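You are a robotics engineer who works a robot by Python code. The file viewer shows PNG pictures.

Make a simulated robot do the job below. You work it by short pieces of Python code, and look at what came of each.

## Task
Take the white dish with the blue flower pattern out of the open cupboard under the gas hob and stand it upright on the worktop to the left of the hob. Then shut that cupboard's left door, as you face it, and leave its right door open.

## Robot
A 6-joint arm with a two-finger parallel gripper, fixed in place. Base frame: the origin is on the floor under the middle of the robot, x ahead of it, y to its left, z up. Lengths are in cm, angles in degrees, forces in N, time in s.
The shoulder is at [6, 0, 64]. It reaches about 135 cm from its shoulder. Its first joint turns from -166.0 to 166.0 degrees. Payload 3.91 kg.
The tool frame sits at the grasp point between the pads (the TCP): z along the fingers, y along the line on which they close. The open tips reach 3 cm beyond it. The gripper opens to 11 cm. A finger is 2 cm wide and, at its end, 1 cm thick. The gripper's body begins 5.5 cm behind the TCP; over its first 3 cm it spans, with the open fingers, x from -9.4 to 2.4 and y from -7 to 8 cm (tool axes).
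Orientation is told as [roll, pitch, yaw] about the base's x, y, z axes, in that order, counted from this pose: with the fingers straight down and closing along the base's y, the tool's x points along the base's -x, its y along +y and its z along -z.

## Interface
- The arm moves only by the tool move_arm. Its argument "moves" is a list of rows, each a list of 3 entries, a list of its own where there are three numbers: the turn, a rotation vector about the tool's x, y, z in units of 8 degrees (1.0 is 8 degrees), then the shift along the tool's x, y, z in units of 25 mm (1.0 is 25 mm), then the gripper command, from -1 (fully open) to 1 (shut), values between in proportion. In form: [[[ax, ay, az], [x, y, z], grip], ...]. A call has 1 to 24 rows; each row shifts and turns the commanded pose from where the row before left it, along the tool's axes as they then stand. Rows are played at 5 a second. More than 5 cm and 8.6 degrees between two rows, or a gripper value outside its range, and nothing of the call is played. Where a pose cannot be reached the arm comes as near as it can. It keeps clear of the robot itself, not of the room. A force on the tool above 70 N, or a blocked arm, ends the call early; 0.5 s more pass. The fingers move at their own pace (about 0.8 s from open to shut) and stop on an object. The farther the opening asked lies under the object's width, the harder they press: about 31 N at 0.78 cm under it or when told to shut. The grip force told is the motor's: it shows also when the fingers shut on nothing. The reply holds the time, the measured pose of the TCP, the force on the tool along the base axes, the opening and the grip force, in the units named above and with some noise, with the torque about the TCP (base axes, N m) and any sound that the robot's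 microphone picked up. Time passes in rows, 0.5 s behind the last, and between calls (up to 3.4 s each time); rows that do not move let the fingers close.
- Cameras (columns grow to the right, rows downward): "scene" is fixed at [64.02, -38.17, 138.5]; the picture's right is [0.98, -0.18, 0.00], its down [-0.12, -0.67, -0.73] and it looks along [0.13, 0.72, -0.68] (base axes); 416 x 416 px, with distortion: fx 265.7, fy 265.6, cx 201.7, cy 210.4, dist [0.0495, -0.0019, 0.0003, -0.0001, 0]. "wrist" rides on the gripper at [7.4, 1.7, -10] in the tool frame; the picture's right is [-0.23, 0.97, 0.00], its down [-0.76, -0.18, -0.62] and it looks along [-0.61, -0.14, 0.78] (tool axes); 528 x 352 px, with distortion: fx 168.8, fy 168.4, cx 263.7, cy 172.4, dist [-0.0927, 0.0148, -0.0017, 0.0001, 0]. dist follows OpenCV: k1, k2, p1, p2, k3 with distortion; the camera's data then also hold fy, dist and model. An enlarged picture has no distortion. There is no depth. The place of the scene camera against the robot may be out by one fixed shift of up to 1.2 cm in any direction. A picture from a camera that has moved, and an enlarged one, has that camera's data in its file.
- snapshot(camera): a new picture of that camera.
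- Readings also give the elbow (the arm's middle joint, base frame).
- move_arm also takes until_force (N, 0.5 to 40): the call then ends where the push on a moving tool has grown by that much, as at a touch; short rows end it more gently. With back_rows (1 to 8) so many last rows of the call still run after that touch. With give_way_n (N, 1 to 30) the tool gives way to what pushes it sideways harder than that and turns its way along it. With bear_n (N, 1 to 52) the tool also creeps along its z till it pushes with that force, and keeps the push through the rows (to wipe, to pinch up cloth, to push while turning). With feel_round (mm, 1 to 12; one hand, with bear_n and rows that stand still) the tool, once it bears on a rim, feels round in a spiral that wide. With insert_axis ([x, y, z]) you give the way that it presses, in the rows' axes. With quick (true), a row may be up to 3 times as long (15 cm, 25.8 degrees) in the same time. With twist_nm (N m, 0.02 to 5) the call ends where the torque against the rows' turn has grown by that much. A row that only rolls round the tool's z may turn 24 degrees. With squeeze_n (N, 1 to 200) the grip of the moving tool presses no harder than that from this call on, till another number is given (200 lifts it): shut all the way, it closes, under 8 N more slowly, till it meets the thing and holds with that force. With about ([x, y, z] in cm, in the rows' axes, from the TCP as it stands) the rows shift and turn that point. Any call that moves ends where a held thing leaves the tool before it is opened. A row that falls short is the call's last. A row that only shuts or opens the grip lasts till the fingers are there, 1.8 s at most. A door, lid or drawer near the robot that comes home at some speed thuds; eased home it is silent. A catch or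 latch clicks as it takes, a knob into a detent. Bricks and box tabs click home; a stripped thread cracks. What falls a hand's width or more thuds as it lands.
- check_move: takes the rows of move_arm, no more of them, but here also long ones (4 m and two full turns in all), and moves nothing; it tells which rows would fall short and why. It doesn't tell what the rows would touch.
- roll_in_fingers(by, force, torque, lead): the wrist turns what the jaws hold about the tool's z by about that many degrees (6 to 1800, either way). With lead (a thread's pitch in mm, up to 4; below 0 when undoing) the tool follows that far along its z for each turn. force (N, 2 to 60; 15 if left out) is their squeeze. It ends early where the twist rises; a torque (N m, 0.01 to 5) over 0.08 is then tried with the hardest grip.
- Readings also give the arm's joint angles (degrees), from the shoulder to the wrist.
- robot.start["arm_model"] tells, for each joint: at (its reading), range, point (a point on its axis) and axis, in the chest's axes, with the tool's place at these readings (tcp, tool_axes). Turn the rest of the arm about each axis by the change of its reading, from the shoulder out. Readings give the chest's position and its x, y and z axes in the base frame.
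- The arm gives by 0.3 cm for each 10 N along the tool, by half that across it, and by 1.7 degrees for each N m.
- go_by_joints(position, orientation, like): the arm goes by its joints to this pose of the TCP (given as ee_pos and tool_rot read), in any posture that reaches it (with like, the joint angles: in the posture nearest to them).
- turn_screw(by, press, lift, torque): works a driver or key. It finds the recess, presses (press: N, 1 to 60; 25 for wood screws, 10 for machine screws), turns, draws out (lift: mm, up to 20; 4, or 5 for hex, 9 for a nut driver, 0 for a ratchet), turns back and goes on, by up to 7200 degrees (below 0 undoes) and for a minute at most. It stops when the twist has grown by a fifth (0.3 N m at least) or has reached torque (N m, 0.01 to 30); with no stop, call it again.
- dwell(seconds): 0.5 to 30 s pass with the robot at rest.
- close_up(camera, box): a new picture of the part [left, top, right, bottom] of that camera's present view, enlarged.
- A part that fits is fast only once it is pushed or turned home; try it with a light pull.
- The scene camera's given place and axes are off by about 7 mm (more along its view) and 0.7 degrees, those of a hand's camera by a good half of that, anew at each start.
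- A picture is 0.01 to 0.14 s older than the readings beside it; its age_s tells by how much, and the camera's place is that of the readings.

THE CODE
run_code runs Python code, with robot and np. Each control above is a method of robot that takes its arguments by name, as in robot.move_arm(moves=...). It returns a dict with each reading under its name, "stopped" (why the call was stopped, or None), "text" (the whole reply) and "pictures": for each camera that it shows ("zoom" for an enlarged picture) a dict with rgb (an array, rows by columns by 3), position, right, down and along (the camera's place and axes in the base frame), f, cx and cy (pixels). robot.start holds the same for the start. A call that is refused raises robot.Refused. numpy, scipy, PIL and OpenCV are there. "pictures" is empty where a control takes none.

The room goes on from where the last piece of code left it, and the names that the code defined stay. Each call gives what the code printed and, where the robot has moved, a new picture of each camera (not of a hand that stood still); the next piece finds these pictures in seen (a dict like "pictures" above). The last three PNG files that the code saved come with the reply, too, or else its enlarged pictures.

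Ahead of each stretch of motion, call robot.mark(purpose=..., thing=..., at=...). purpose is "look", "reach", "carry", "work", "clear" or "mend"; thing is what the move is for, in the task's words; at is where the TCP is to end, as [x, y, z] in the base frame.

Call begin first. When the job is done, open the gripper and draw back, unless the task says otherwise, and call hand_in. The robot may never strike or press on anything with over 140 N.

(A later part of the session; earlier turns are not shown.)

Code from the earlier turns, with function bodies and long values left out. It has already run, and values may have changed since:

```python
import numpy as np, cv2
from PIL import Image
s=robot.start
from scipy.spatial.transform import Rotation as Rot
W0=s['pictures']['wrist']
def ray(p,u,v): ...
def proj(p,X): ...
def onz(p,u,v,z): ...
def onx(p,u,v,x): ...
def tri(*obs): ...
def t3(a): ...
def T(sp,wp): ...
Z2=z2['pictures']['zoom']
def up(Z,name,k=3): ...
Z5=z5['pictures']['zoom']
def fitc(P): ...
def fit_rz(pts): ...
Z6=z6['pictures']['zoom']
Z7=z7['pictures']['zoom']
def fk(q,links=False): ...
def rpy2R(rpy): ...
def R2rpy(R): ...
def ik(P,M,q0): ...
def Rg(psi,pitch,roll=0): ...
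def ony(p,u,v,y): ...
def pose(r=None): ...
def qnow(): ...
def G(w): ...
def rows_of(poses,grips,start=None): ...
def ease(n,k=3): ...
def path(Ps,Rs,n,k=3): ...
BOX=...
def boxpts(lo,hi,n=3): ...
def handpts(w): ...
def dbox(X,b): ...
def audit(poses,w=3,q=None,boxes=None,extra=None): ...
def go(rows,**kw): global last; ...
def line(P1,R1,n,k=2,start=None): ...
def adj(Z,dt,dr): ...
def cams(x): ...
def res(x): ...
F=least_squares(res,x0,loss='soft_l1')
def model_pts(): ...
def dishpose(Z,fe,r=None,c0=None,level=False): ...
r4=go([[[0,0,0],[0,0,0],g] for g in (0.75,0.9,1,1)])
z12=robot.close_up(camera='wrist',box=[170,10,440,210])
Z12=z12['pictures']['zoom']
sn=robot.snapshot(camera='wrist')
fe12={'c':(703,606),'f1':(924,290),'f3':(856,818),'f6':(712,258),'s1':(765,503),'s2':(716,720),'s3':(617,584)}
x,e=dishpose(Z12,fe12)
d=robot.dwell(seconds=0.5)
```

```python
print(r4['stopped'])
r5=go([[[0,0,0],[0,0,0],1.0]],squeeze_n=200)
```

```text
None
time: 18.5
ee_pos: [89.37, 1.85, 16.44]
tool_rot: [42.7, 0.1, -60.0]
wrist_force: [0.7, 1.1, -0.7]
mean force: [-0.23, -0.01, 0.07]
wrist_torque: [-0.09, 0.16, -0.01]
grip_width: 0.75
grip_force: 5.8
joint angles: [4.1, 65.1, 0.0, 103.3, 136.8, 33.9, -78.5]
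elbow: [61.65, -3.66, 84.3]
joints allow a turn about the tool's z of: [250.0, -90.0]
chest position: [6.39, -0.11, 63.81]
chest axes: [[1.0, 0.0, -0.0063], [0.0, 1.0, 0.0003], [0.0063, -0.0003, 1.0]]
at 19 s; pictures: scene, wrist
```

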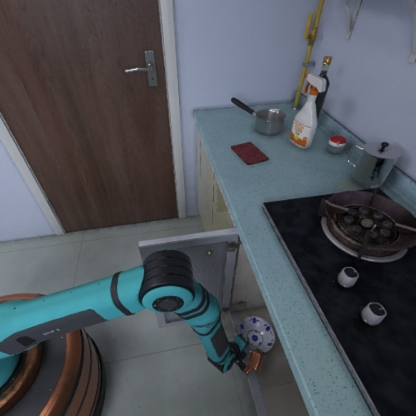

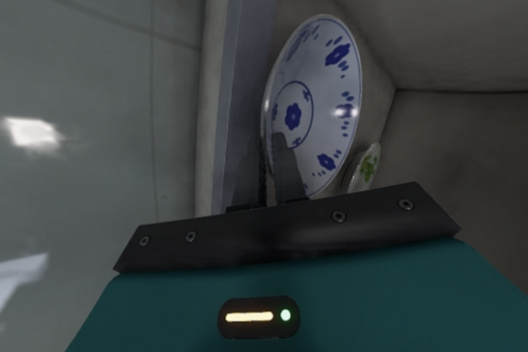

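```python
r6=go([[[0,0,0],[0,0,0],1.0]]*3,squeeze_n=30)
```

```text
time: 19.2
ee_pos: [89.37, 1.85, 16.44]
tool_rot: [42.7, 0.1, -60.0]
wrist_force: [0.8, -0.8, -1.0]
mean force: [-0.14, 0.0, -0.04]
wrist_torque: [-0.09, 0.21, 0.04]
grip_width: 0.75
grip_force: 6.3
joint angles: [4.1, 65.1, 0.0, 103.3, 136.8, 33.9, -78.5]
elbow: [61.65, -3.66, 84.3]
joints allow a turn about the tool's z of: [250.0, -90.0]
chest position: [6.39, -0.11, 63.81]
chest axes: [[1.0, 0.0, -0.0063], [0.0, 1.0, 0.0003], [0.0063, -0.0003, 1.0]]
at 19 s; pictures: scene, wrist
```

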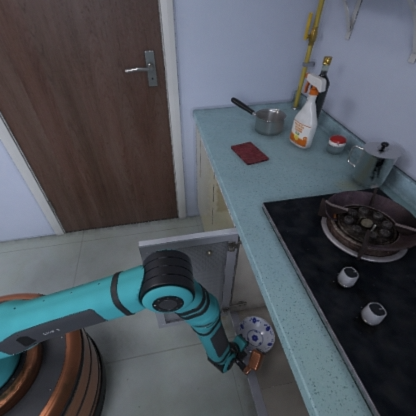

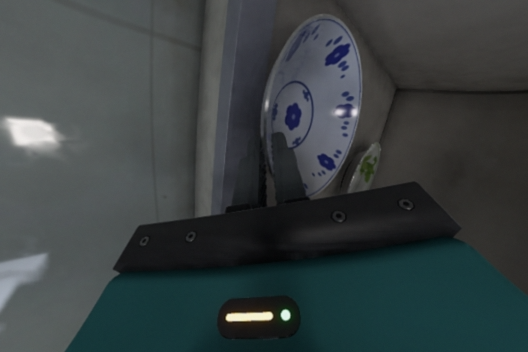

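```python
robot.mark(purpose='mend',thing='white dish with the blue flower pattern',at=[float(x) for x in pose()[0]])
r7=go([[[0,0,0],[0,0,0],G(1.6)],[[0,0,0],[0,0,0],1.0],[[0,0,0],[0,0,0],1.0]],squeeze_n=200)
z13=robot.close_up(camera='wrist',box=[170,10,440,210]); Z13=z13['pictures']['zoom']; up(Z13,'z13.png')
```

```text
time: 20.4
ee_pos: [89.42, 1.84, 16.4]
tool_rot: [42.5, -0.1, -60.0]
wrist_force: [0.6, -0.5, 0.2]
mean force: [0.01, -0.34, -0.6]
wrist_torque: [-0.12, 0.19, 0.0]
grip_width: 0.52
grip_force: 31.3
joint angles: [4.1, 65.1, 0.0, 103.2, 137.1, 33.6, -78.8]
elbow: [61.53, -3.99, 84.71]
joints allow a turn about the tool's z of: [250.0, -90.0]
chest position: [6.39, -0.11, 63.81]
chest axes: [[1.0, 0.0, -0.0063], [0.0, 1.0, 0.0003], [0.0063, -0.0003, 1.0]]
at 20 s; pictures: scene, wrist, z13.png
```

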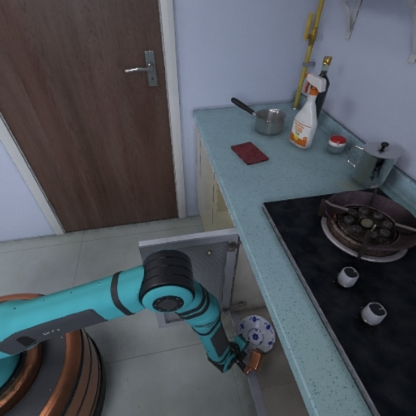

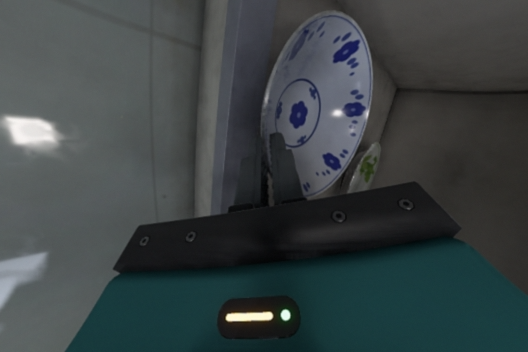

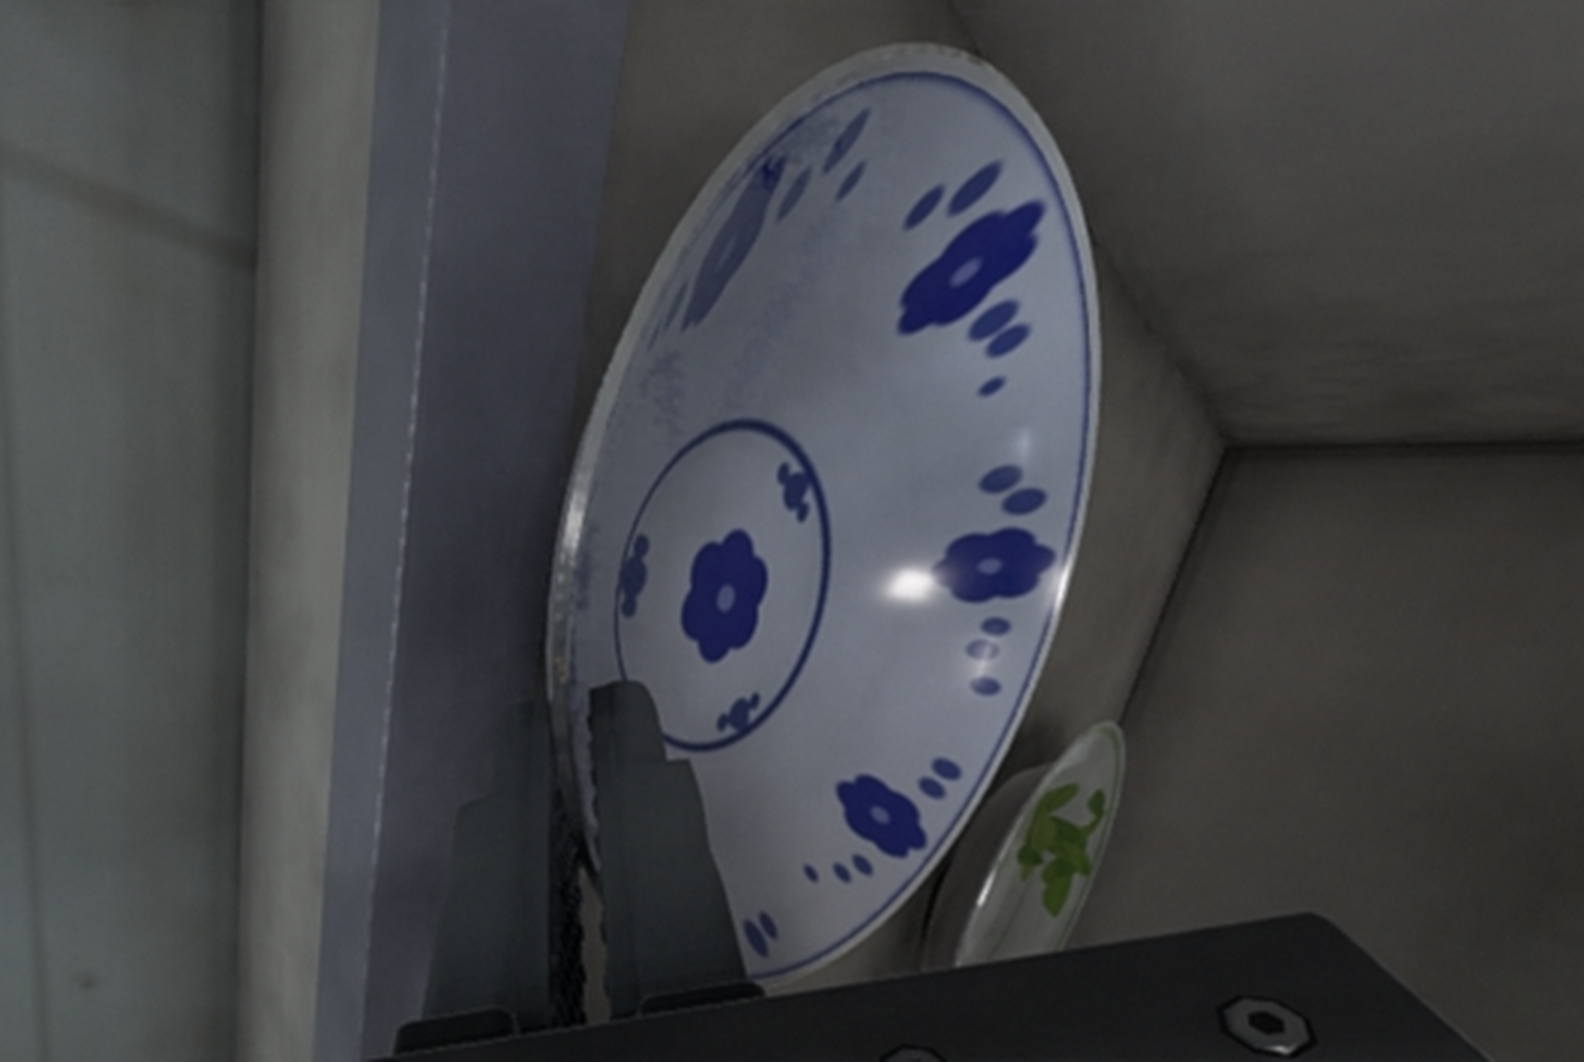

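```python
fe13={'c':(726,598),'f1':(965,272),'f2':(989,566),'f3':(880,815),'f6':(730,246),'s1':(795,492),'s2':(739,713),'s3':(634,577)}
x,e=dishpose(Z13,fe13); print(x.round(2),e)
P,R=pose(); Md=Rot.from_rotvec(np.radians(x[3:])).as_matrix()
cT=R.T@(x[:3]-P); nT=R.T@Md[:,2]; print(cT,nT,'pitch to level',np.degrees(np.arctan2(-nT[2],nT[1])))
ang=np.linspace(0,2*np.pi,24,endpoint=False)
def held(cT,MT): return np.concatenate([cT+np.c_[r_*np.cos(ang),r_*np.sin(ang),0*ang+h_]@MT.T for r_,h_ in((8.3,4.2),(6,1.4),(4,-0.7))])
HD=held(cT,R.T@Md)
def Rlevel(psi,nT):
    R=Rg(psi,50); n=R@nT; a=np.cross(n,[0,0,1]); return Rot.from_rotvec(a/np.linalg.norm(a)*np.arcsin(np.linalg.norm(a))).as_matrix()@R
RL=Rlevel(30,nT); print(R2rpy(RL))
pl=path([P,P+[-1.2,-0.6,4],(78,-3,29),(66,-4,50),(63.5,-3,72)],[R,Rlevel(30,nT),Rlevel(32,nT),Rlevel(35,nT),Rlevel(38,nT)],24,4)
q=audit(pl,0.6,extra=HD)
```

```text
[96.62  6.41 13.    0.29 -3.59  3.48] 0.2820856063173762
[0.36103303 3.98710233 8.26358087] [ 0.02342828  0.63177974 -0.77479383] pitch to level 50.80562658379187
[ 39.19437342   1.3424644  -60.00943867]
0 [89.2  1.8 17.2] [  4.  65. 103. 135.  32. -77.] 0.0 [(0.8, 'held', 'cfloor'), (2.1, 'fing', 'cfloor')]
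1 [88.9  1.6 18.6] [  4.  63. 104. 133.  31. -75.] 0.0 [(2.2, 'held', 'cfloor'), (3.5, 'fing', 'cfloor')]
2 [88.   1.1 20.8] [  5.  61. 106. 130.  29. -71.] 0.0 [(4.2, 'held', 'cfloor'), (5.0, 'held', 'lcab')]
3 [86.2  0.3 23.2] [  5.  58. 109. 129.  30. -72.] 0.0 [(5.8, 'held', 'lcab'), (6.6, 'held', 'cfloor')]
4 [83.9 -0.7 25. ] [  7.  56. 112. 129.  31. -73.] 0.0 [(6.8, 'held', 'lcab'), (6.8, 'held', 'ldoor')]
5 [81.5 -1.7 26.6] [  8.  54. 116. 128.  32. -74.] 0.0 [(7.3, 'held', 'ldoor'), (7.7, 'held', 'lcab')]
6 [79.  -2.7 28.3] [  9.  51. 119. 128.  33. -76.] 0.0 [(8.1, 'held', 'ldoor'), (8.7, 'held', 'lcab')]
7 [76.6 -3.4 30.1] [ 10.  49. 122. 127.  33. -77.] 0.0 [(8.8, 'held', 'ldoor'), (9.6, 'held', 'lcab')]
8 [74.5 -4.  32.3] [ 11.  46. 125. 126.  34. -77.] 0.0 [(9.3, 'held', 'ldoor'), (10.7, 'held', 'lcab')]
9 [72.5 -4.3 34.7] [ 12.  43. 128. 124.  34. -76.] 0.0 [(9.6, 'held', 'ldoor'), (11.5, 'held', 'lcab')]
10 [70.9 -4.4 37.4] [ 12.  40. 130. 122.  33. -75.] 0.0 [(9.7, 'held', 'ldoor'), (12.3, 'held', 'lcab')]
11 [69.4 -4.5 40.1] [ 13.  37. 132. 119.  33. -72.] 0.0 [(9.7, 'held', 'ldoor'), (13.0, 'held', 'lcab')]
12 [68.2 -4.4 43. ] [ 13.  33. 134. 116.  32. -69.] 0.0 [(9.6, 'held', 'ldoor'), (13.5, 'held', 'lcab')]
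13 [67.2 -4.2 45.9] [ 13.  29. 135. 112.  31. -65.] 0.0 [(9.4, 'held', 'ldoor'), (13.9, 'held', 'lcab')]
14 [66.3 -4.1 48.9] [ 13.  26. 136. 107.  30. -60.] 0.0 [(9.2, 'held', 'ldoor'), (14.2, 'held', 'lcab')]
15 [65.6 -3.9 51.9] [ 13.  22. 137. 101.  30. -54.] 0.0 [(9.0, 'held', 'ldoor'), (14.6, 'held', 'lcab')]
16 [65.  -3.7 55. ] [ 13.  18. 137.  95.  29. -47.] 0.0 [(8.8, 'held', 'ldoor'), (13.9, 'gad', 'top')]
17 [64.5 -3.6 58. ] [ 13.  15. 137.  88.  30. -40.] 0.0 [(8.6, 'held', 'ldoor'), (12.7, 'gad', 'top')]
18 [64.2 -3.4 61.1] [ 13.  12. 136.  81.  30. -32.] 0.0 [(8.4, 'held', 'ldoor'), (10.8, 'held', 'rail')]
19 [63.9 -3.3 64.2] [ 13.   9. 136.  75.  31. -25.] 0.0 [(8.2, 'held', 'ldoor'), (9.6, 'held', 'rail')]
20 [63.7 -3.2 67.3] [ 13.   6. 135.  69.  33. -18.] 0.0 [(8.0, 'held', 'ldoor'), (8.5, 'held', 'top')]
21 [63.6 -3.1 69.7] [ 13.   4. 134.  64.  34. -13.] 0.0 [(7.4, 'held', 'top'), (7.9, 'held', 'ldoor')]
22 [63.5 -3.  71.2] [ 13.   3. 133.  62.  35. -11.] 0.0 [(7.0, 'held', 'top'), (7.8, 'held', 'ldoor')]
23 [63.5 -3.  72. ] [ 13.   2. 133.  61.  35.  -9.] 0.0 [(7.0, 'held', 'top'), (7.7, 'held', 'ldoor')]
at 20 s; pictures: none, as the robot has not moved
```

```python
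pl=path([P,P+[-1.2,-0.6,4],(78,-3,29),(66,-4,50),(63.5,-3,72),(65.5,1,86)],[R,Rlevel(30,nT),Rlevel(32,nT),Rlevel(35,nT),Rlevel(38,nT),Rlevel(39,nT)],24,5)
rows=rows_of(pl,1.0); print(max(np.linalg.norm(r[1])*2.5 for r in rows))
q=audit(pl[::2]+pl[-1:],0.6,extra=HD)
ck=robot.check_move(moves=rows)['text']; print(ck)
if 'every row is in reach' in ck:
    robot.mark(purpose='carry',thing='white dish with the blue flower pattern',at=[float(v) for v in pl[-1][0]])
    r8=go(rows)
    z14=robot.close_up(camera='wrist',box=[170,10,440,210]); Z14=z14['pictures']['zoom']; up(Z14,'z14.png')
```

```text
4.006985387771113
0 [89.2  1.7 17.2] [  4.  65. 103. 135.  32. -77.] 0.0 [(0.8, 'held', 'cfloor'), (2.1, 'fing', 'cfloor')]
1 [88.   1.1 20.9] [  5.  61. 106. 130.  29. -71.] 0.0 [(4.3, 'held', 'cfloor'), (5.0, 'held', 'lcab')]
2 [83.1 -1.1 25.6] [  7.  55. 113. 128.  31. -73.] 0.0 [(7.0, 'held', 'ldoor'), (7.1, 'held', 'lcab')]
3 [76.8 -3.4 30. ] [ 10.  49. 122. 127.  33. -76.] 0.0 [(8.8, 'held', 'ldoor'), (9.5, 'held', 'lcab')]
4 [71.7 -4.3 36.1] [ 12.  42. 129. 123.  33. -75.] 0.0 [(9.6, 'held', 'ldoor'), (11.8, 'held', 'lcab')]
5 [68.2 -4.2 43.3] [ 13.  33. 134. 116.  32. -69.] 0.0 [(9.5, 'held', 'ldoor'), (13.4, 'held', 'lcab')]
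6 [65.8 -4.  50.9] [ 13.  23. 137. 103.  30. -56.] 0.0 [(9.1, 'held', 'ldoor'), (14.5, 'held', 'lcab')]
7 [64.2 -3.9 58.8] [ 14.  14. 137.  86.  30. -38.] 0.0 [(8.9, 'held', 'ldoor'), (12.4, 'held', 'rail')]
8 [63.4 -3.7 66.7] [ 14.   6. 135.  70.  33. -20.] 0.0 [(8.5, 'held', 'ldoor'), (9.1, 'held', 'top')]
9 [63.7 -2.5 74.6] [ 13.   0. 131.  57.  37.  -4.] 0.0 [(6.7, 'held', 'top'), (7.4, 'held', 'ldoor')]
10 [64.7 -0.5 81.5] [ 10.  -3. 126.  49.  41.   8.] 0.0 [(6.4, 'held', 'top'), (9.6, 'held', 'ldoor')]
11 [65.4  0.7 85.3] [  9.  -4. 123.  45.  43.  14.] 0.0 [(8.2, 'held', 'top'), (11.2, 'held', 'ldoor')]
12 [65.5  1.  86. ] [  9.  -5. 123.  44.  43.  15.] 0.0 [(8.5, 'held', 'top'), (11.6, 'held', 'ldoor')]
every row is in reach
time: 26.1
ee_pos: [65.16, 0.62, 85.94]
tool_rot: [39.4, 1.5, -50.8]
wrist_force: [0.4, -0.1, -2.9]
wrist_torque: [-0.13, 0.18, -0.02]
grip_width: 0.52
grip_force: 31.0
joint angles: [9.2, -5.3, 0.0, 123.1, 44.8, 43.8, 13.9]
elbow: [5.17, 0.2, 123.36]
joints allow a turn about the tool's z of: [160.0, -180.0]
chest position: [6.14, -0.04, 64.0]
chest axes: [[1.0, 0.0, -0.0027], [0.0, 1.0, 0.0002], [0.0027, -0.0002, 1.0]]
at 26 s; pictures: scene, wrist, z14.png
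```

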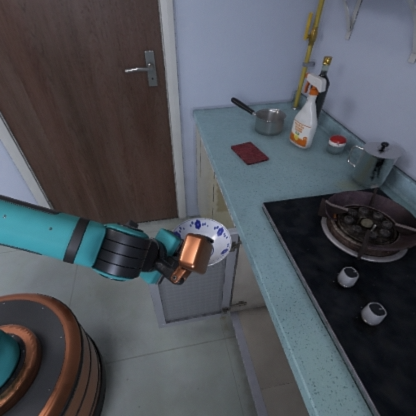

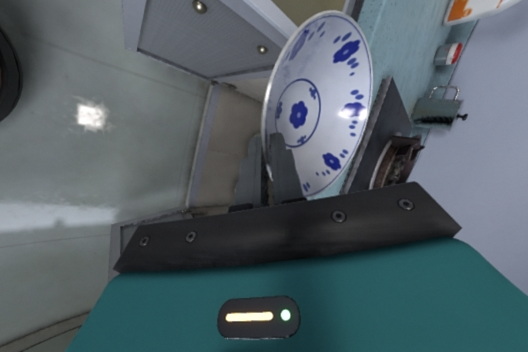

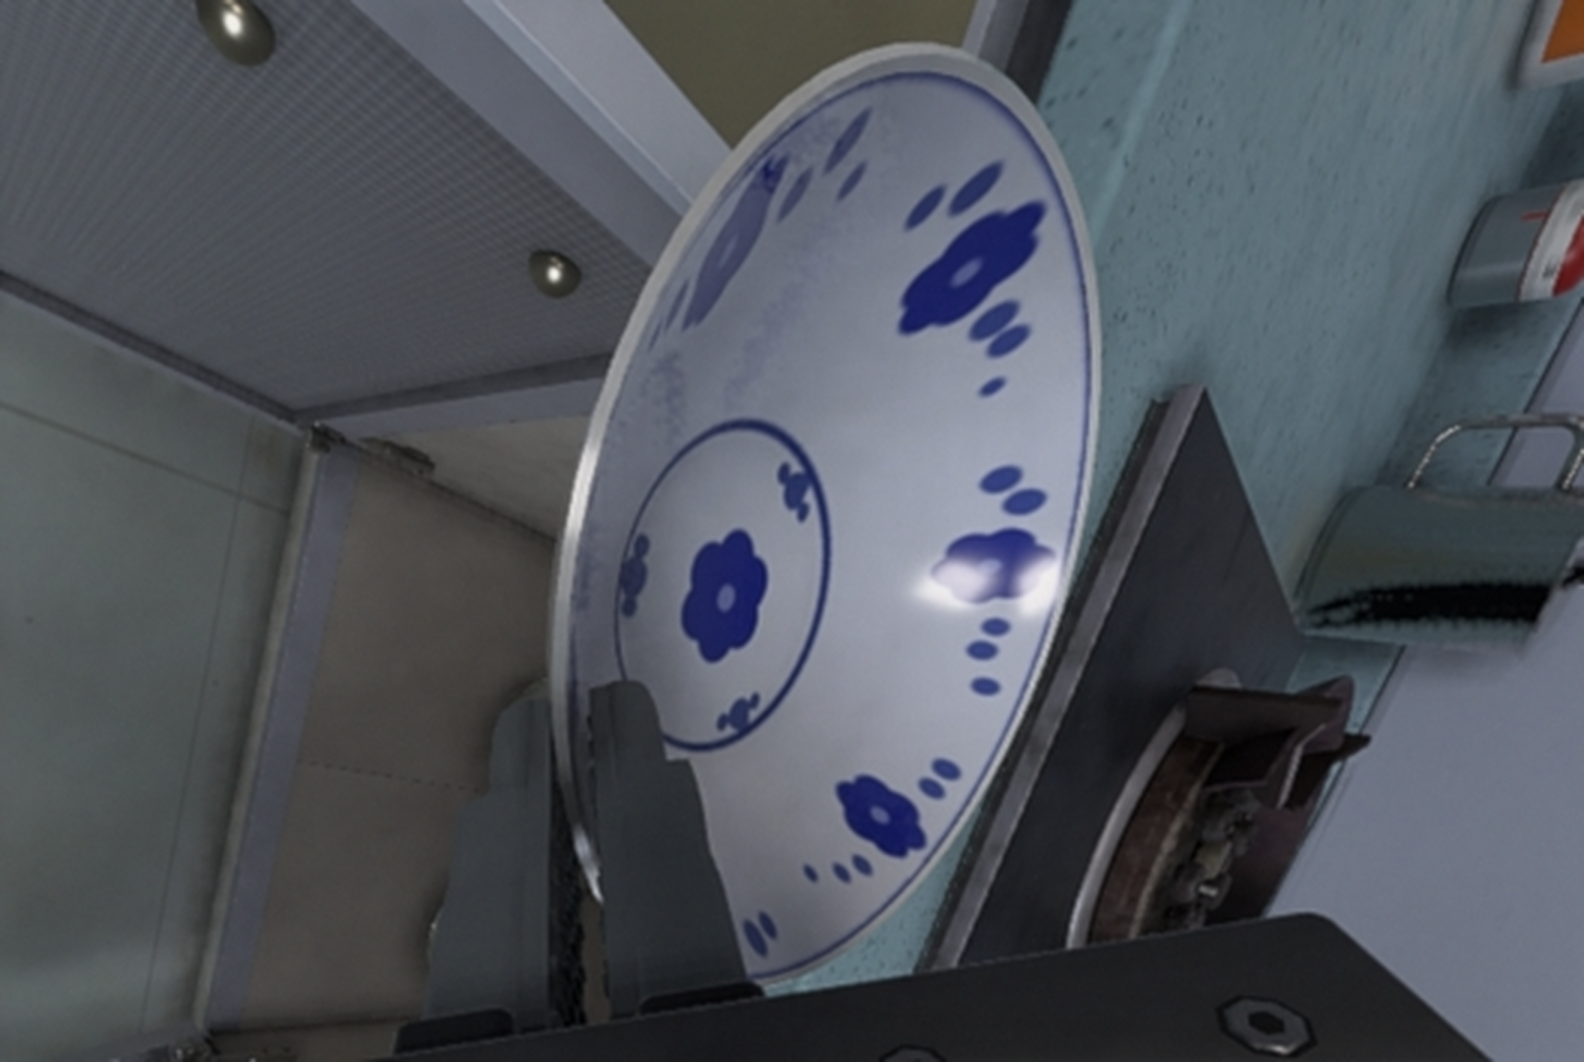

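```python
def WC(Z,r=None):
    R=pose(r)[1]; return adj(Z,R@F.x[20:23],R@F.x[23:26])
def SC(Z): return adj(Z,F.x[14:17],F.x[17:20])
Y14=WC(Z14)
print('hob top corner',tri((Y14,t3(1202),t3(387)),(SC(Z7),t3(466),t3(862))))
print('hob low corner',tri((Y14,t3(1168),t3(400)),(SC(Z7),t3(460),t3(885))))
print('screw',tri((Y14,t3(555),t3(274)),(SC(Z2),236,115)),tri((Y14,t3(237),t3(27)),(SC(Z2),126,131)))
for z in (78,78.5,79):
    print(z,'hob',[onz(SC(Z7),t3(a),t3(b),z+1.3).round(1) for a,b in [(466,862),(1170,768)]],'cloth',[onz(SC(Z7),t3(a),t3(b),z).round(1) for a,b in [(370,620),(500,588)]],'edge',onz(SC(Z7),t3(270),t3(900),z).round(1),onz(Y14,t3(1135),t3(130),z).round(1))
z15=robot.close_up(camera='wrist',box=[100,0,420,110]); Z15=z15['pictures']['zoom']; up(Z15,'z15.png')
```

```text
hob top corner (array([94.66, 21.23, 82.12]), [0.26, 0.26])
hob low corner (array([94.25, 20.6 , 81.25]), [0.3, 0.3])
screw (array([77.2 , 19.6 , 62.23]), [0.22, 0.22]) (array([63.88, 19.8 , 61.89]), [0.13, 0.13])
78 hob [array([96.1, 23.8, 79.3]), array([138. ,  24.2,  79.3])] cloth [array([99. , 48.7, 78. ]), array([108.6,  50.8,  78. ])] edge [85.6 24.2 78. ] [90.3 28.9 78. ]
78.5 hob [array([95.9, 23.3, 79.8]), array([137.4,  23.6,  79.8])] cloth [array([98.7, 48. , 78.5]), array([108.2,  50. ,  78.5])] edge [85.4 23.7 78.5] [89.4 28.1 78.5]
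79 hob [array([95.6, 22.8, 80.3]), array([136.7,  23.1,  80.3])] cloth [array([98.4, 47.3, 79. ]), array([107.8,  49.3,  79. ])] edge [85.3 23.2 79. ] [88.4 27.4 79. ]
at 26 s; pictures: z15.png
```

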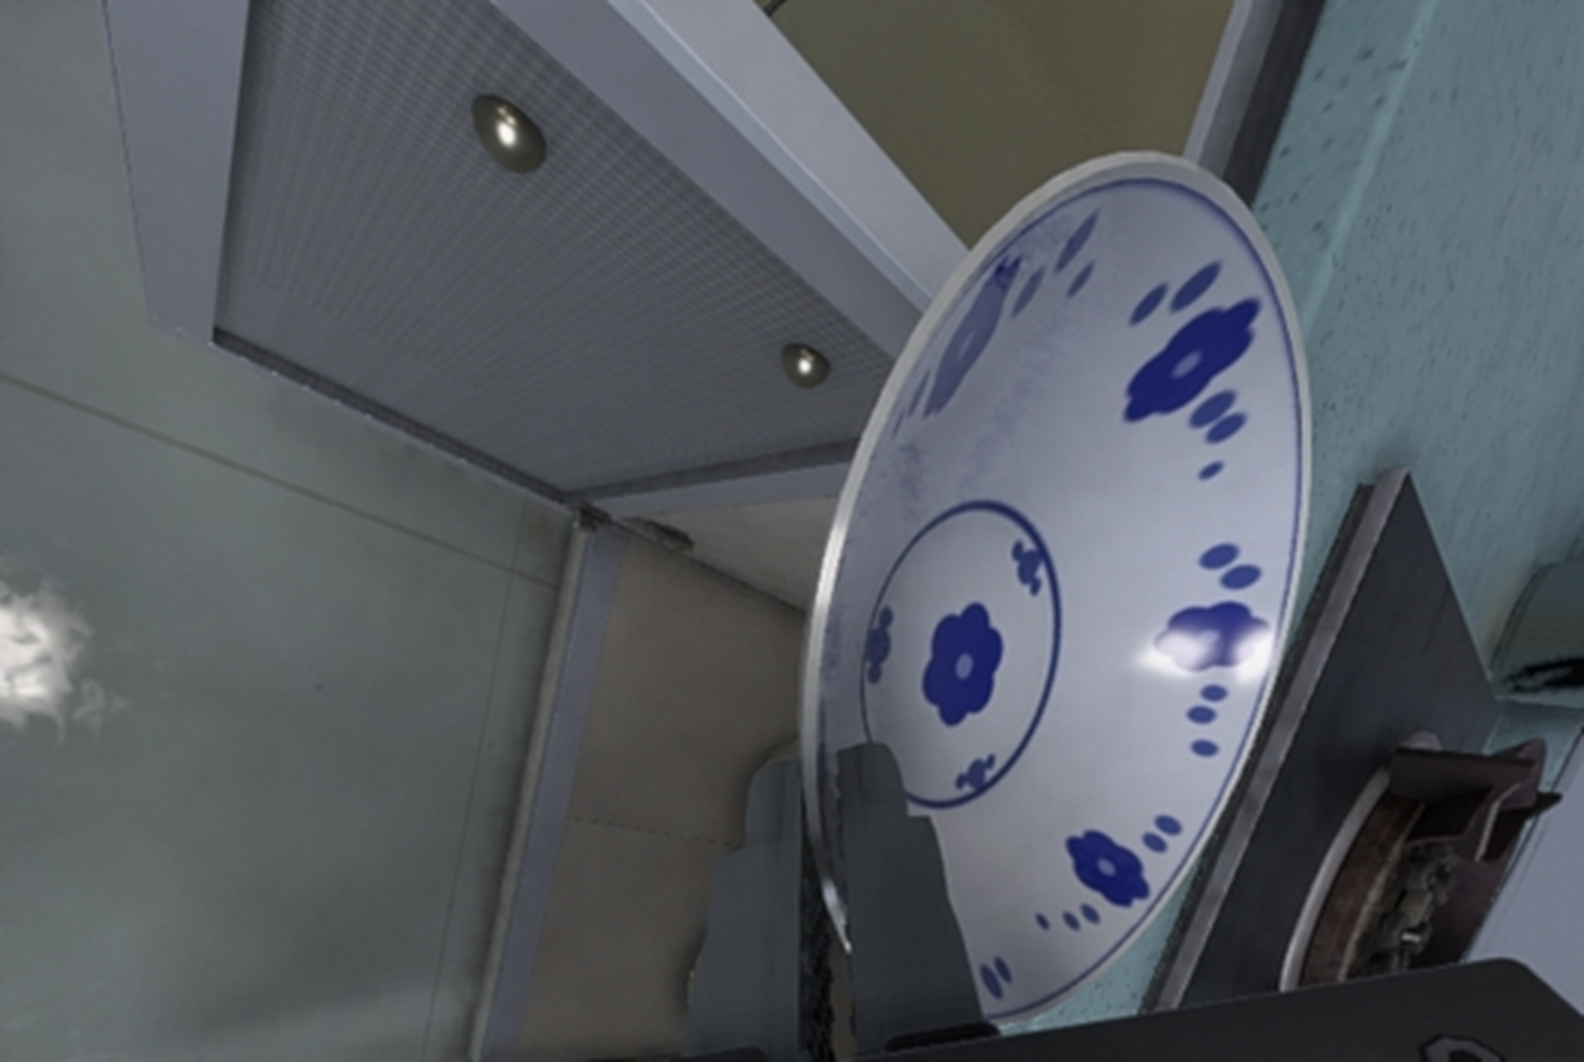

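```python
for z in (80,80.5,81):
    print(z,'cloth',[onz(SC(Z7),t3(a),t3(b),z).round(1) for a,b in [(370,620),(500,588)]],'edge',onz(SC(Z7),t3(270),t3(900),z).round(1),onz(Y14,t3(1135),t3(130),z).round(1),'pot',onz(SC(Z7),t3(1015),t3(720),z).round(1))
Y15=WC(Z15)
print('worktop lower edge',[onx(Y15,t3(a),t3(b),84.6).round(1) for a,b in [(1325,5),(1255,205)]])
print('door corner',tri((Y15,t3(150),t3(320)),(SC(Z2),86,336)))
BOX['top']=((84.3,-150,75),(150,105,80.7)); BOX['hob']=((94.3,-50,80),(138,21.8,82.3)); BOX['burner']=((108,-12,80),(138,19,90))
P,R=pose(); RP=Rlevel(36,nT); CD=np.array([102,33.5,81.1]); PP=CD-RP@cT; print(PP)
pl=path([P,(72,11,91),(86,23,92),PP+[0,0,3.0]],[R,Rlevel(39,nT),Rlevel(37,nT),RP],17,4)
rows=rows_of(pl,1.0); print(max(np.linalg.norm(r[1])*2.5 for r in rows))
q=audit(pl+[(PP,RP)],0.6,extra=HD); print(robot.check_move(moves=rows)['text'])
```

```text
80 cloth [array([97.8, 45.8, 80. ]), array([107.1,  47.8,  80. ])] edge [84.9 22.1 80. ] [86.4 25.8 80. ] pot [131.2  29.1  80. ]
80.5 cloth [array([97.5, 45.1, 80.5]), array([106.7,  47.1,  80.5])] edge [84.7 21.6 80.5] [85.4 25.1 80.5] pot [130.6  28.5  80.5]
81 cloth [array([97.2, 44.4, 81. ]), array([106.4,  46.3,  81. ])] edge [84.5 21.1 81. ] [84.4 24.3 81. ] pot [130.   27.9  81. ]
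worktop lower edge [array([84.6, 32.5, 77.3]), array([84.6, 26.4, 77.3])]
door corner (array([53.52, 19.46, 10.27]), [0.11, 0.11])
[95.54004886 28.24962861 84.9751426 ]
3.129465579757715
0 [65.5  1.2 86.3] [  8.  -5. 122.  44.  44.  15.] 0.0 [(7.3, 'held', 'top'), (11.6, 'held', 'ldoor')]
1 [66.2  2.5 86.9] [  7.  -5. 121.  43.  43.  17.] 0.0 [(7.0, 'held', 'top'), (11.4, 'held', 'ldoor')]
2 [67.3  4.3 87.9] [  5.  -4. 120.  42.  43.  20.] 0.0 [(6.8, 'held', 'top'), (11.3, 'held', 'ldoor')]
3 [68.9  6.7 89.1] [  2.  -3. 118.  40.  42.  25.] 0.0 [(6.5, 'held', 'top'), (11.8, 'held', 'ldoor')]
4 [70.5  9.1 90.2] [ -1.  -2. 115.  38.  41.  29.] 0.0 [(6.1, 'held', 'top'), (12.4, 'held', 'hob')]
5 [72.4 11.5 91.2] [ -3.  -0. 112.  36.  41.  33.] 0.0 [(6.1, 'held', 'top'), (11.6, 'held', 'hob')]
6 [74.4 13.7 91.9] [ -5.   1. 110.  34.  40.  36.] 0.0 [(6.6, 'held', 'top'), (10.5, 'held', 'hob')]
7 [76.7 15.9 92.4] [ -7.   4. 107.  32.  40.  40.] 0.0 [(7.1, 'held', 'top'), (9.3, 'held', 'hob')]
8 [79.  17.9 92.7] [ -9.   6. 104.  31.  40.  43.] 0.0 [(7.4, 'held', 'top'), (7.8, 'held', 'hob')]
9 [81.5 19.9 92.7] [-10.   8. 101.  29.  39.  45.] 0.0 [(6.8, 'held', 'hob'), (7.4, 'held', 'top')]
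10 [84.  21.7 92.4] [-11.  11.  97.  28.  39.  48.] 0.0 [(6.1, 'held', 'hob'), (7.2, 'held', 'top')]
11 [86.6 23.4 91.8] [-12.  14.  94.  27.  39.  50.] 0.0 [(5.8, 'held', 'hob'), (6.6, 'held', 'top')]
12 [89.1 24.9 91. ] [-13.  17.  91.  26.  38.  51.] 0.0 [(5.7, 'held', 'top'), (6.0, 'held', 'hob')]
13 [91.7 26.3 89.8] [-14.  20.  88.  25.  38.  52.] 0.0 [(4.6, 'held', 'top'), (6.0, 'fing', 'top')]
14 [93.6 27.3 88.9] [-14.  22.  86.  25.  38.  53.] 0.0 [(3.7, 'held', 'top'), (5.1, 'fing', 'top')]
15 [94.9 27.9 88.3] [-14.  23.  85.  24.  38.  54.] 0.0 [(3.0, 'held', 'top'), (4.4, 'fing', 'top')]
16 [95.5 28.2 88. ] [-14.  24.  84.  24.  38.  54.] 0.0 [(2.7, 'held', 'top'), (4.1, 'fing', 'top')]
17 [95.5 28.2 85. ] [-14.  25.  86.  26.  35.  52.] 0.0 [(0.0, 'held', 'top'), (1.1, 'fing', 'top')]
every row is in reach
at 26 s; pictures: scene, wrist
```

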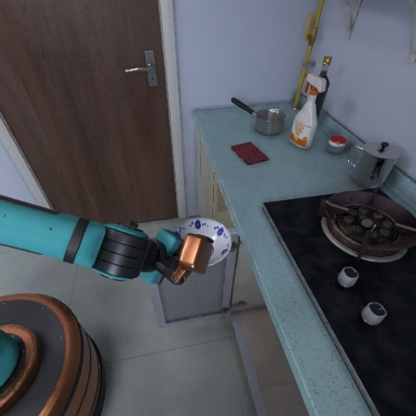

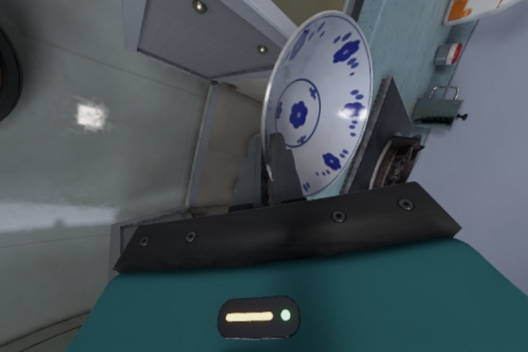

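```python
robot.mark(purpose='carry',thing='white dish with the blue flower pattern',at=[float(v) for v in pl[-1][0]])
r9=go(rows)
z16=robot.close_up(camera='scene',box=[210,120,350,260]); Z16=z16['pictures']['zoom']; up(Z16,'z16.png',2)
z17=robot.close_up(camera='wrist',box=[150,0,470,220]); Z17=z17['pictures']['zoom']; up(Z17,'z17.png')
```

```text
time: 30.7
ee_pos: [95.6, 28.25, 88.03]
tool_rot: [39.1, 1.1, -54.2]
wrist_force: [-0.4, 0.2, -2.7]
wrist_torque: [-0.13, 0.19, -0.04]
grip_width: 0.52
grip_force: 31.1
joint angles: [-14.5, 23.4, 0.0, 84.2, 23.5, 37.6, 54.8]
elbow: [32.6, 6.82, 116.73]
joints allow a turn about the tool's z of: [110.0, -220.0]
chest position: [6.34, 0.04, 63.97]
chest axes: [[1.0, 0.0, -0.0051], [0.0, 1.0, -0.0011], [0.0051, 0.0011, 1.0]]
at 31 s; pictures: scene, wrist, z16.png, z17.png
```

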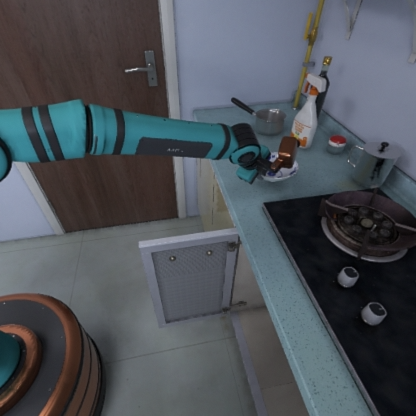

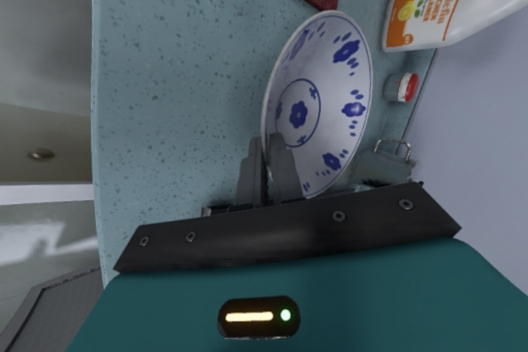

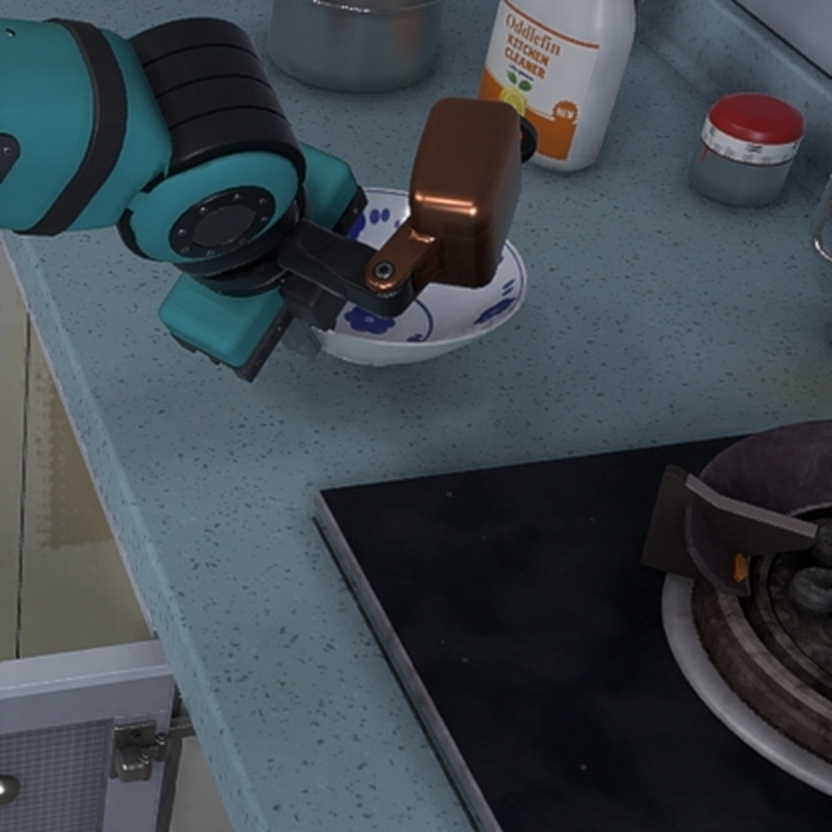

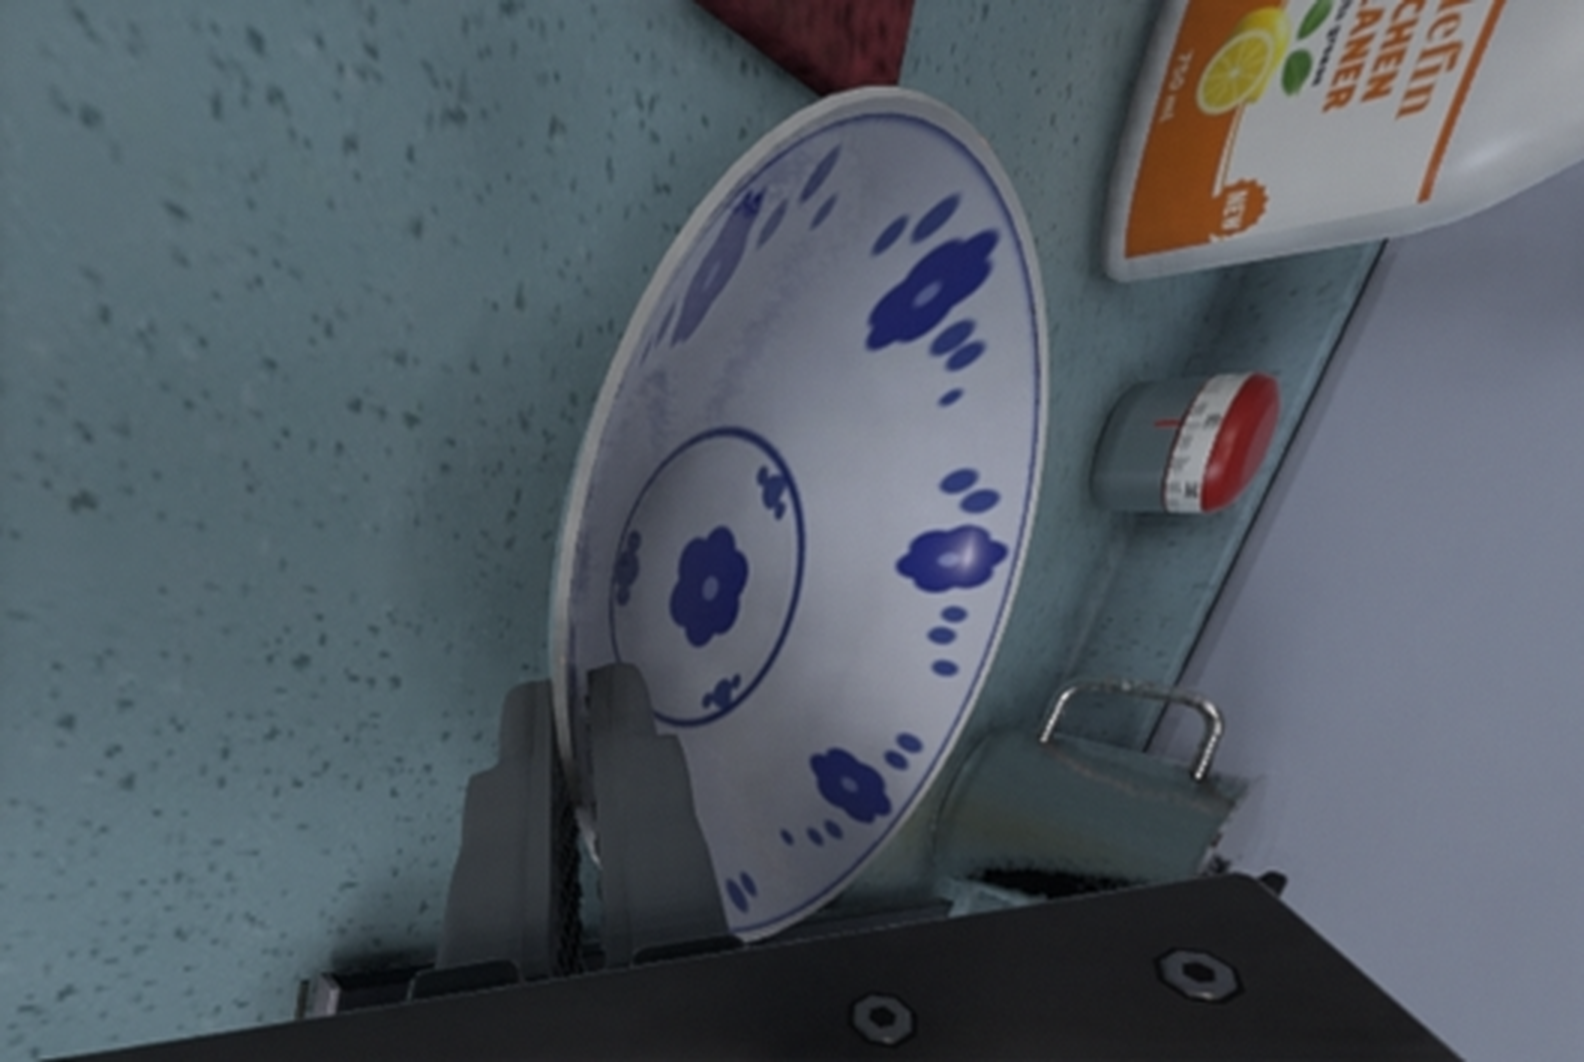

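```python
P,R=pose()
dz=np.cumsum([0.4,0.5,0.5,0.5,0.35]+[0.2]*10)
pl=[(P-[0,0,d],R) for d in dz]
robot.mark(purpose='carry',thing='white dish with the blue flower pattern',at=[float(v) for v in PP])
r10=go(rows_of(pl,1.0),until_force=2.5)
z18=robot.close_up(camera='wrist',box=[170,10,440,210]); Z18=z18['pictures']['zoom']; up(Z18,'z18.png')
```

```text
time: 33.4
ee_pos: [95.49, 28.32, 85.21]
tool_rot: [39.3, 1.2, -54.3]
wrist_force: [0.9, 0.2, -0.6]
wrist_torque: [-0.05, 0.04, -0.05]
grip_width: 0.52
grip_force: 30.3
joint angles: [-14.5, 24.0, 0.0, 86.5, 25.3, 34.8, 52.7]
elbow: [33.29, 6.91, 116.16]
joints allow a turn about the tool's z of: [120.0, -220.0]
chest position: [6.33, 0.04, 63.97]
chest axes: [[1.0, 0.0, -0.005], [0.0, 1.0, -0.001], [0.005, 0.001, 1.0]]
stopped in row 11: the force on the tool changed by as much as was asked; the commanded pose now lies on the row's line, as far along as the tool got
at 33 s; pictures: scene, wrist, z18.png
```

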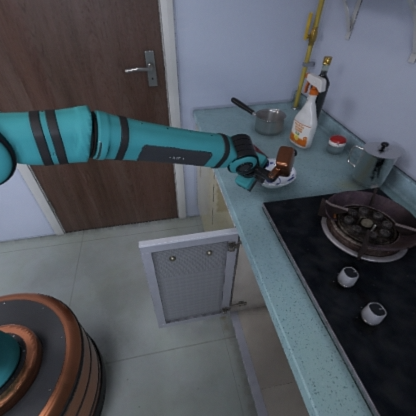

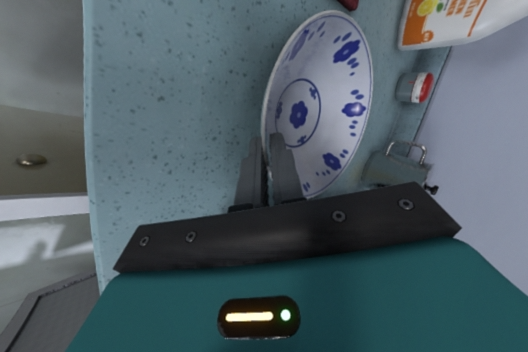

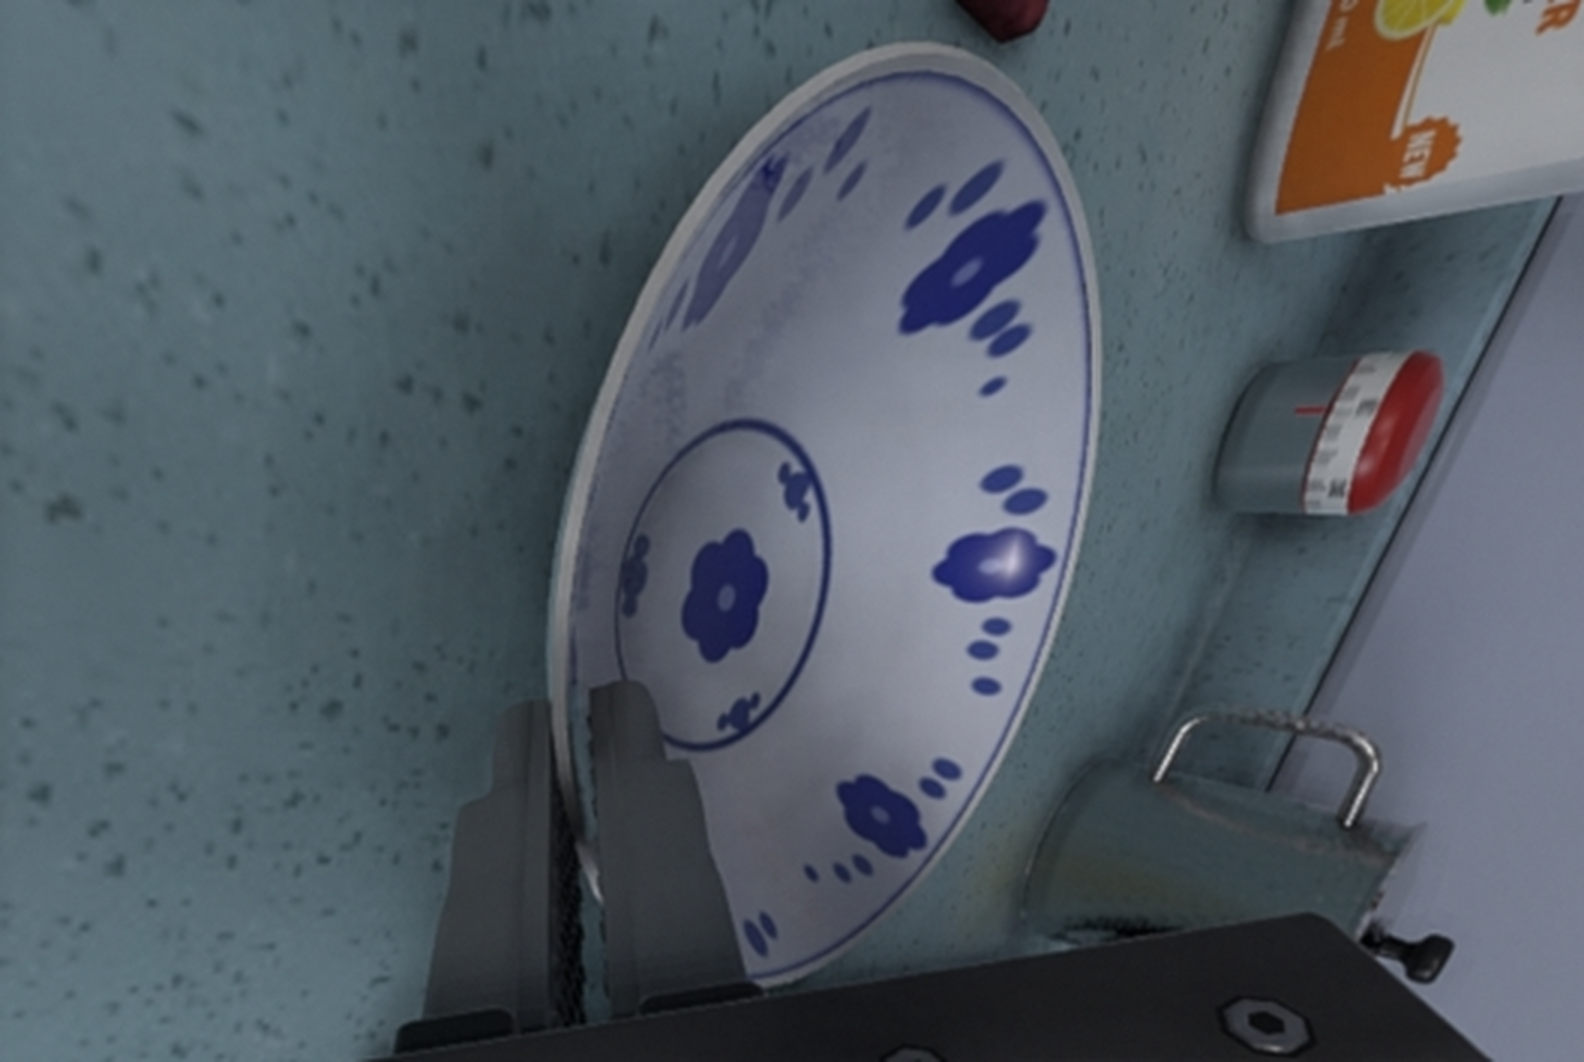

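```python
W5=seen['wrist']; Y5=WC(W5); Y0=WC(W0,s)
z19=robot.close_up(camera='wrist',box=[0,100,180,280]); Z19=z19['pictures']['zoom']; up(Z19,'z19.png',2)
print('top outer free',tri((SC(Z2),26,81),(Y0,t3(573),t3(243))))
print('top inner free',tri((SC(Z2),27,97),(Y0,t3(552),t3(249))))
print('top outer hinge',tri((SC(Z2),317,40),(WC(Z5,s),749/2,533/2)))
for z in (72,73,74):
    print(z,'outer top edge',[onz(Y15,t3(a),t3(b),z).round(1) for a,b in [(755,2),(968,245)]],[onz(SC(Z2),a,b,z).round(1) for a,b in [(26,81),(317,40)]],'nbr',[onz(Y15,t3(a),t3(b),z).round(1) for a,b in [(1235,2),(1185,155)]],[onz(WC(Z5,s),a/2,b/2,z).round(1) for a,b in [(768,505),(1050,455)]])
P,R=pose(r9); im=cv2.resize(Z16['rgb'],None,fx=2,fy=2,interpolation=cv2.INTER_CUBIC)
def drawbox(im,Z,P,R,lo,hi,col,k=2):
    c=boxpts(lo,hi,2); uv=proj(Z,P+c@R.T)*k
    for i in range(8):
        for j in range(i):
            if (c[i]!=c[j]).sum()==1: cv2.line(im,tuple(int(v) for v in uv[i]),tuple(int(v) for v in uv[j]),col,1)
drawbox(im,SC(Z16),P,R,(-11,1,-15),(-6,8.5,-8),(255,255,0)); drawbox(im,SC(Z16),P,R,(-3,-7,-11),(2.4,7,-5.5),(255,0,0))
im2=cv2.resize(Z6['rgb'],None,fx=2,fy=2,interpolation=cv2.INTER_CUBIC); P,R=pose(s)
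drawbox(im2,SC(Z6),P,R,(-11,1,-15),(-6,8.5,-8),(255,255,0)); drawbox(im2,SC(Z6),P,R,(-3,-7,-11),(2.4,7,-5.5),(255,0,0))
Image.fromarray(np.hstack([im,im2[:832,:832]])).save('ov.png')
```

```text
top outer free (array([53.4 , 20.74, 71.96]), [0.27, 0.27])
top inner free (array([53.39, 18.72, 71.62]), [0.3, 0.3])
top outer hinge (array([86.67, 20.67, 72.16]), [0.02, 0.02])
72 outer top edge [array([66.9, 21.4, 72. ]), array([76.5, 21.5, 72. ])] [array([53.7, 20.7, 72. ]), array([86.7, 20.8, 72. ])] nbr [array([86.6, 36.5, 72. ]), array([86.7, 31.2, 72. ])] [array([85.7, 21.7, 72. ]), array([85.8, 31.8, 72. ])]
73 outer top edge [array([66.5, 20.6, 73. ]), array([75.6, 20.7, 73. ])] [array([53.8, 19.8, 73. ]), array([86.4, 19.9, 73. ])] nbr [array([85.3, 35. , 73. ]), array([85.4, 29.9, 73. ])] [array([84.9, 22.1, 73. ]), array([85., 32., 73.])]
74 outer top edge [array([66. , 19.8, 74. ]), array([74.8, 19.9, 74. ])] [array([54., 19., 74.]), array([86., 19., 74.])] nbr [array([84. , 33.6, 74. ]), array([84.1, 28.7, 74. ])] [array([84.1, 22.5, 74. ]), array([84.2, 32.2, 74. ])]
at 33 s; pictures: z19.png, ov.png
```

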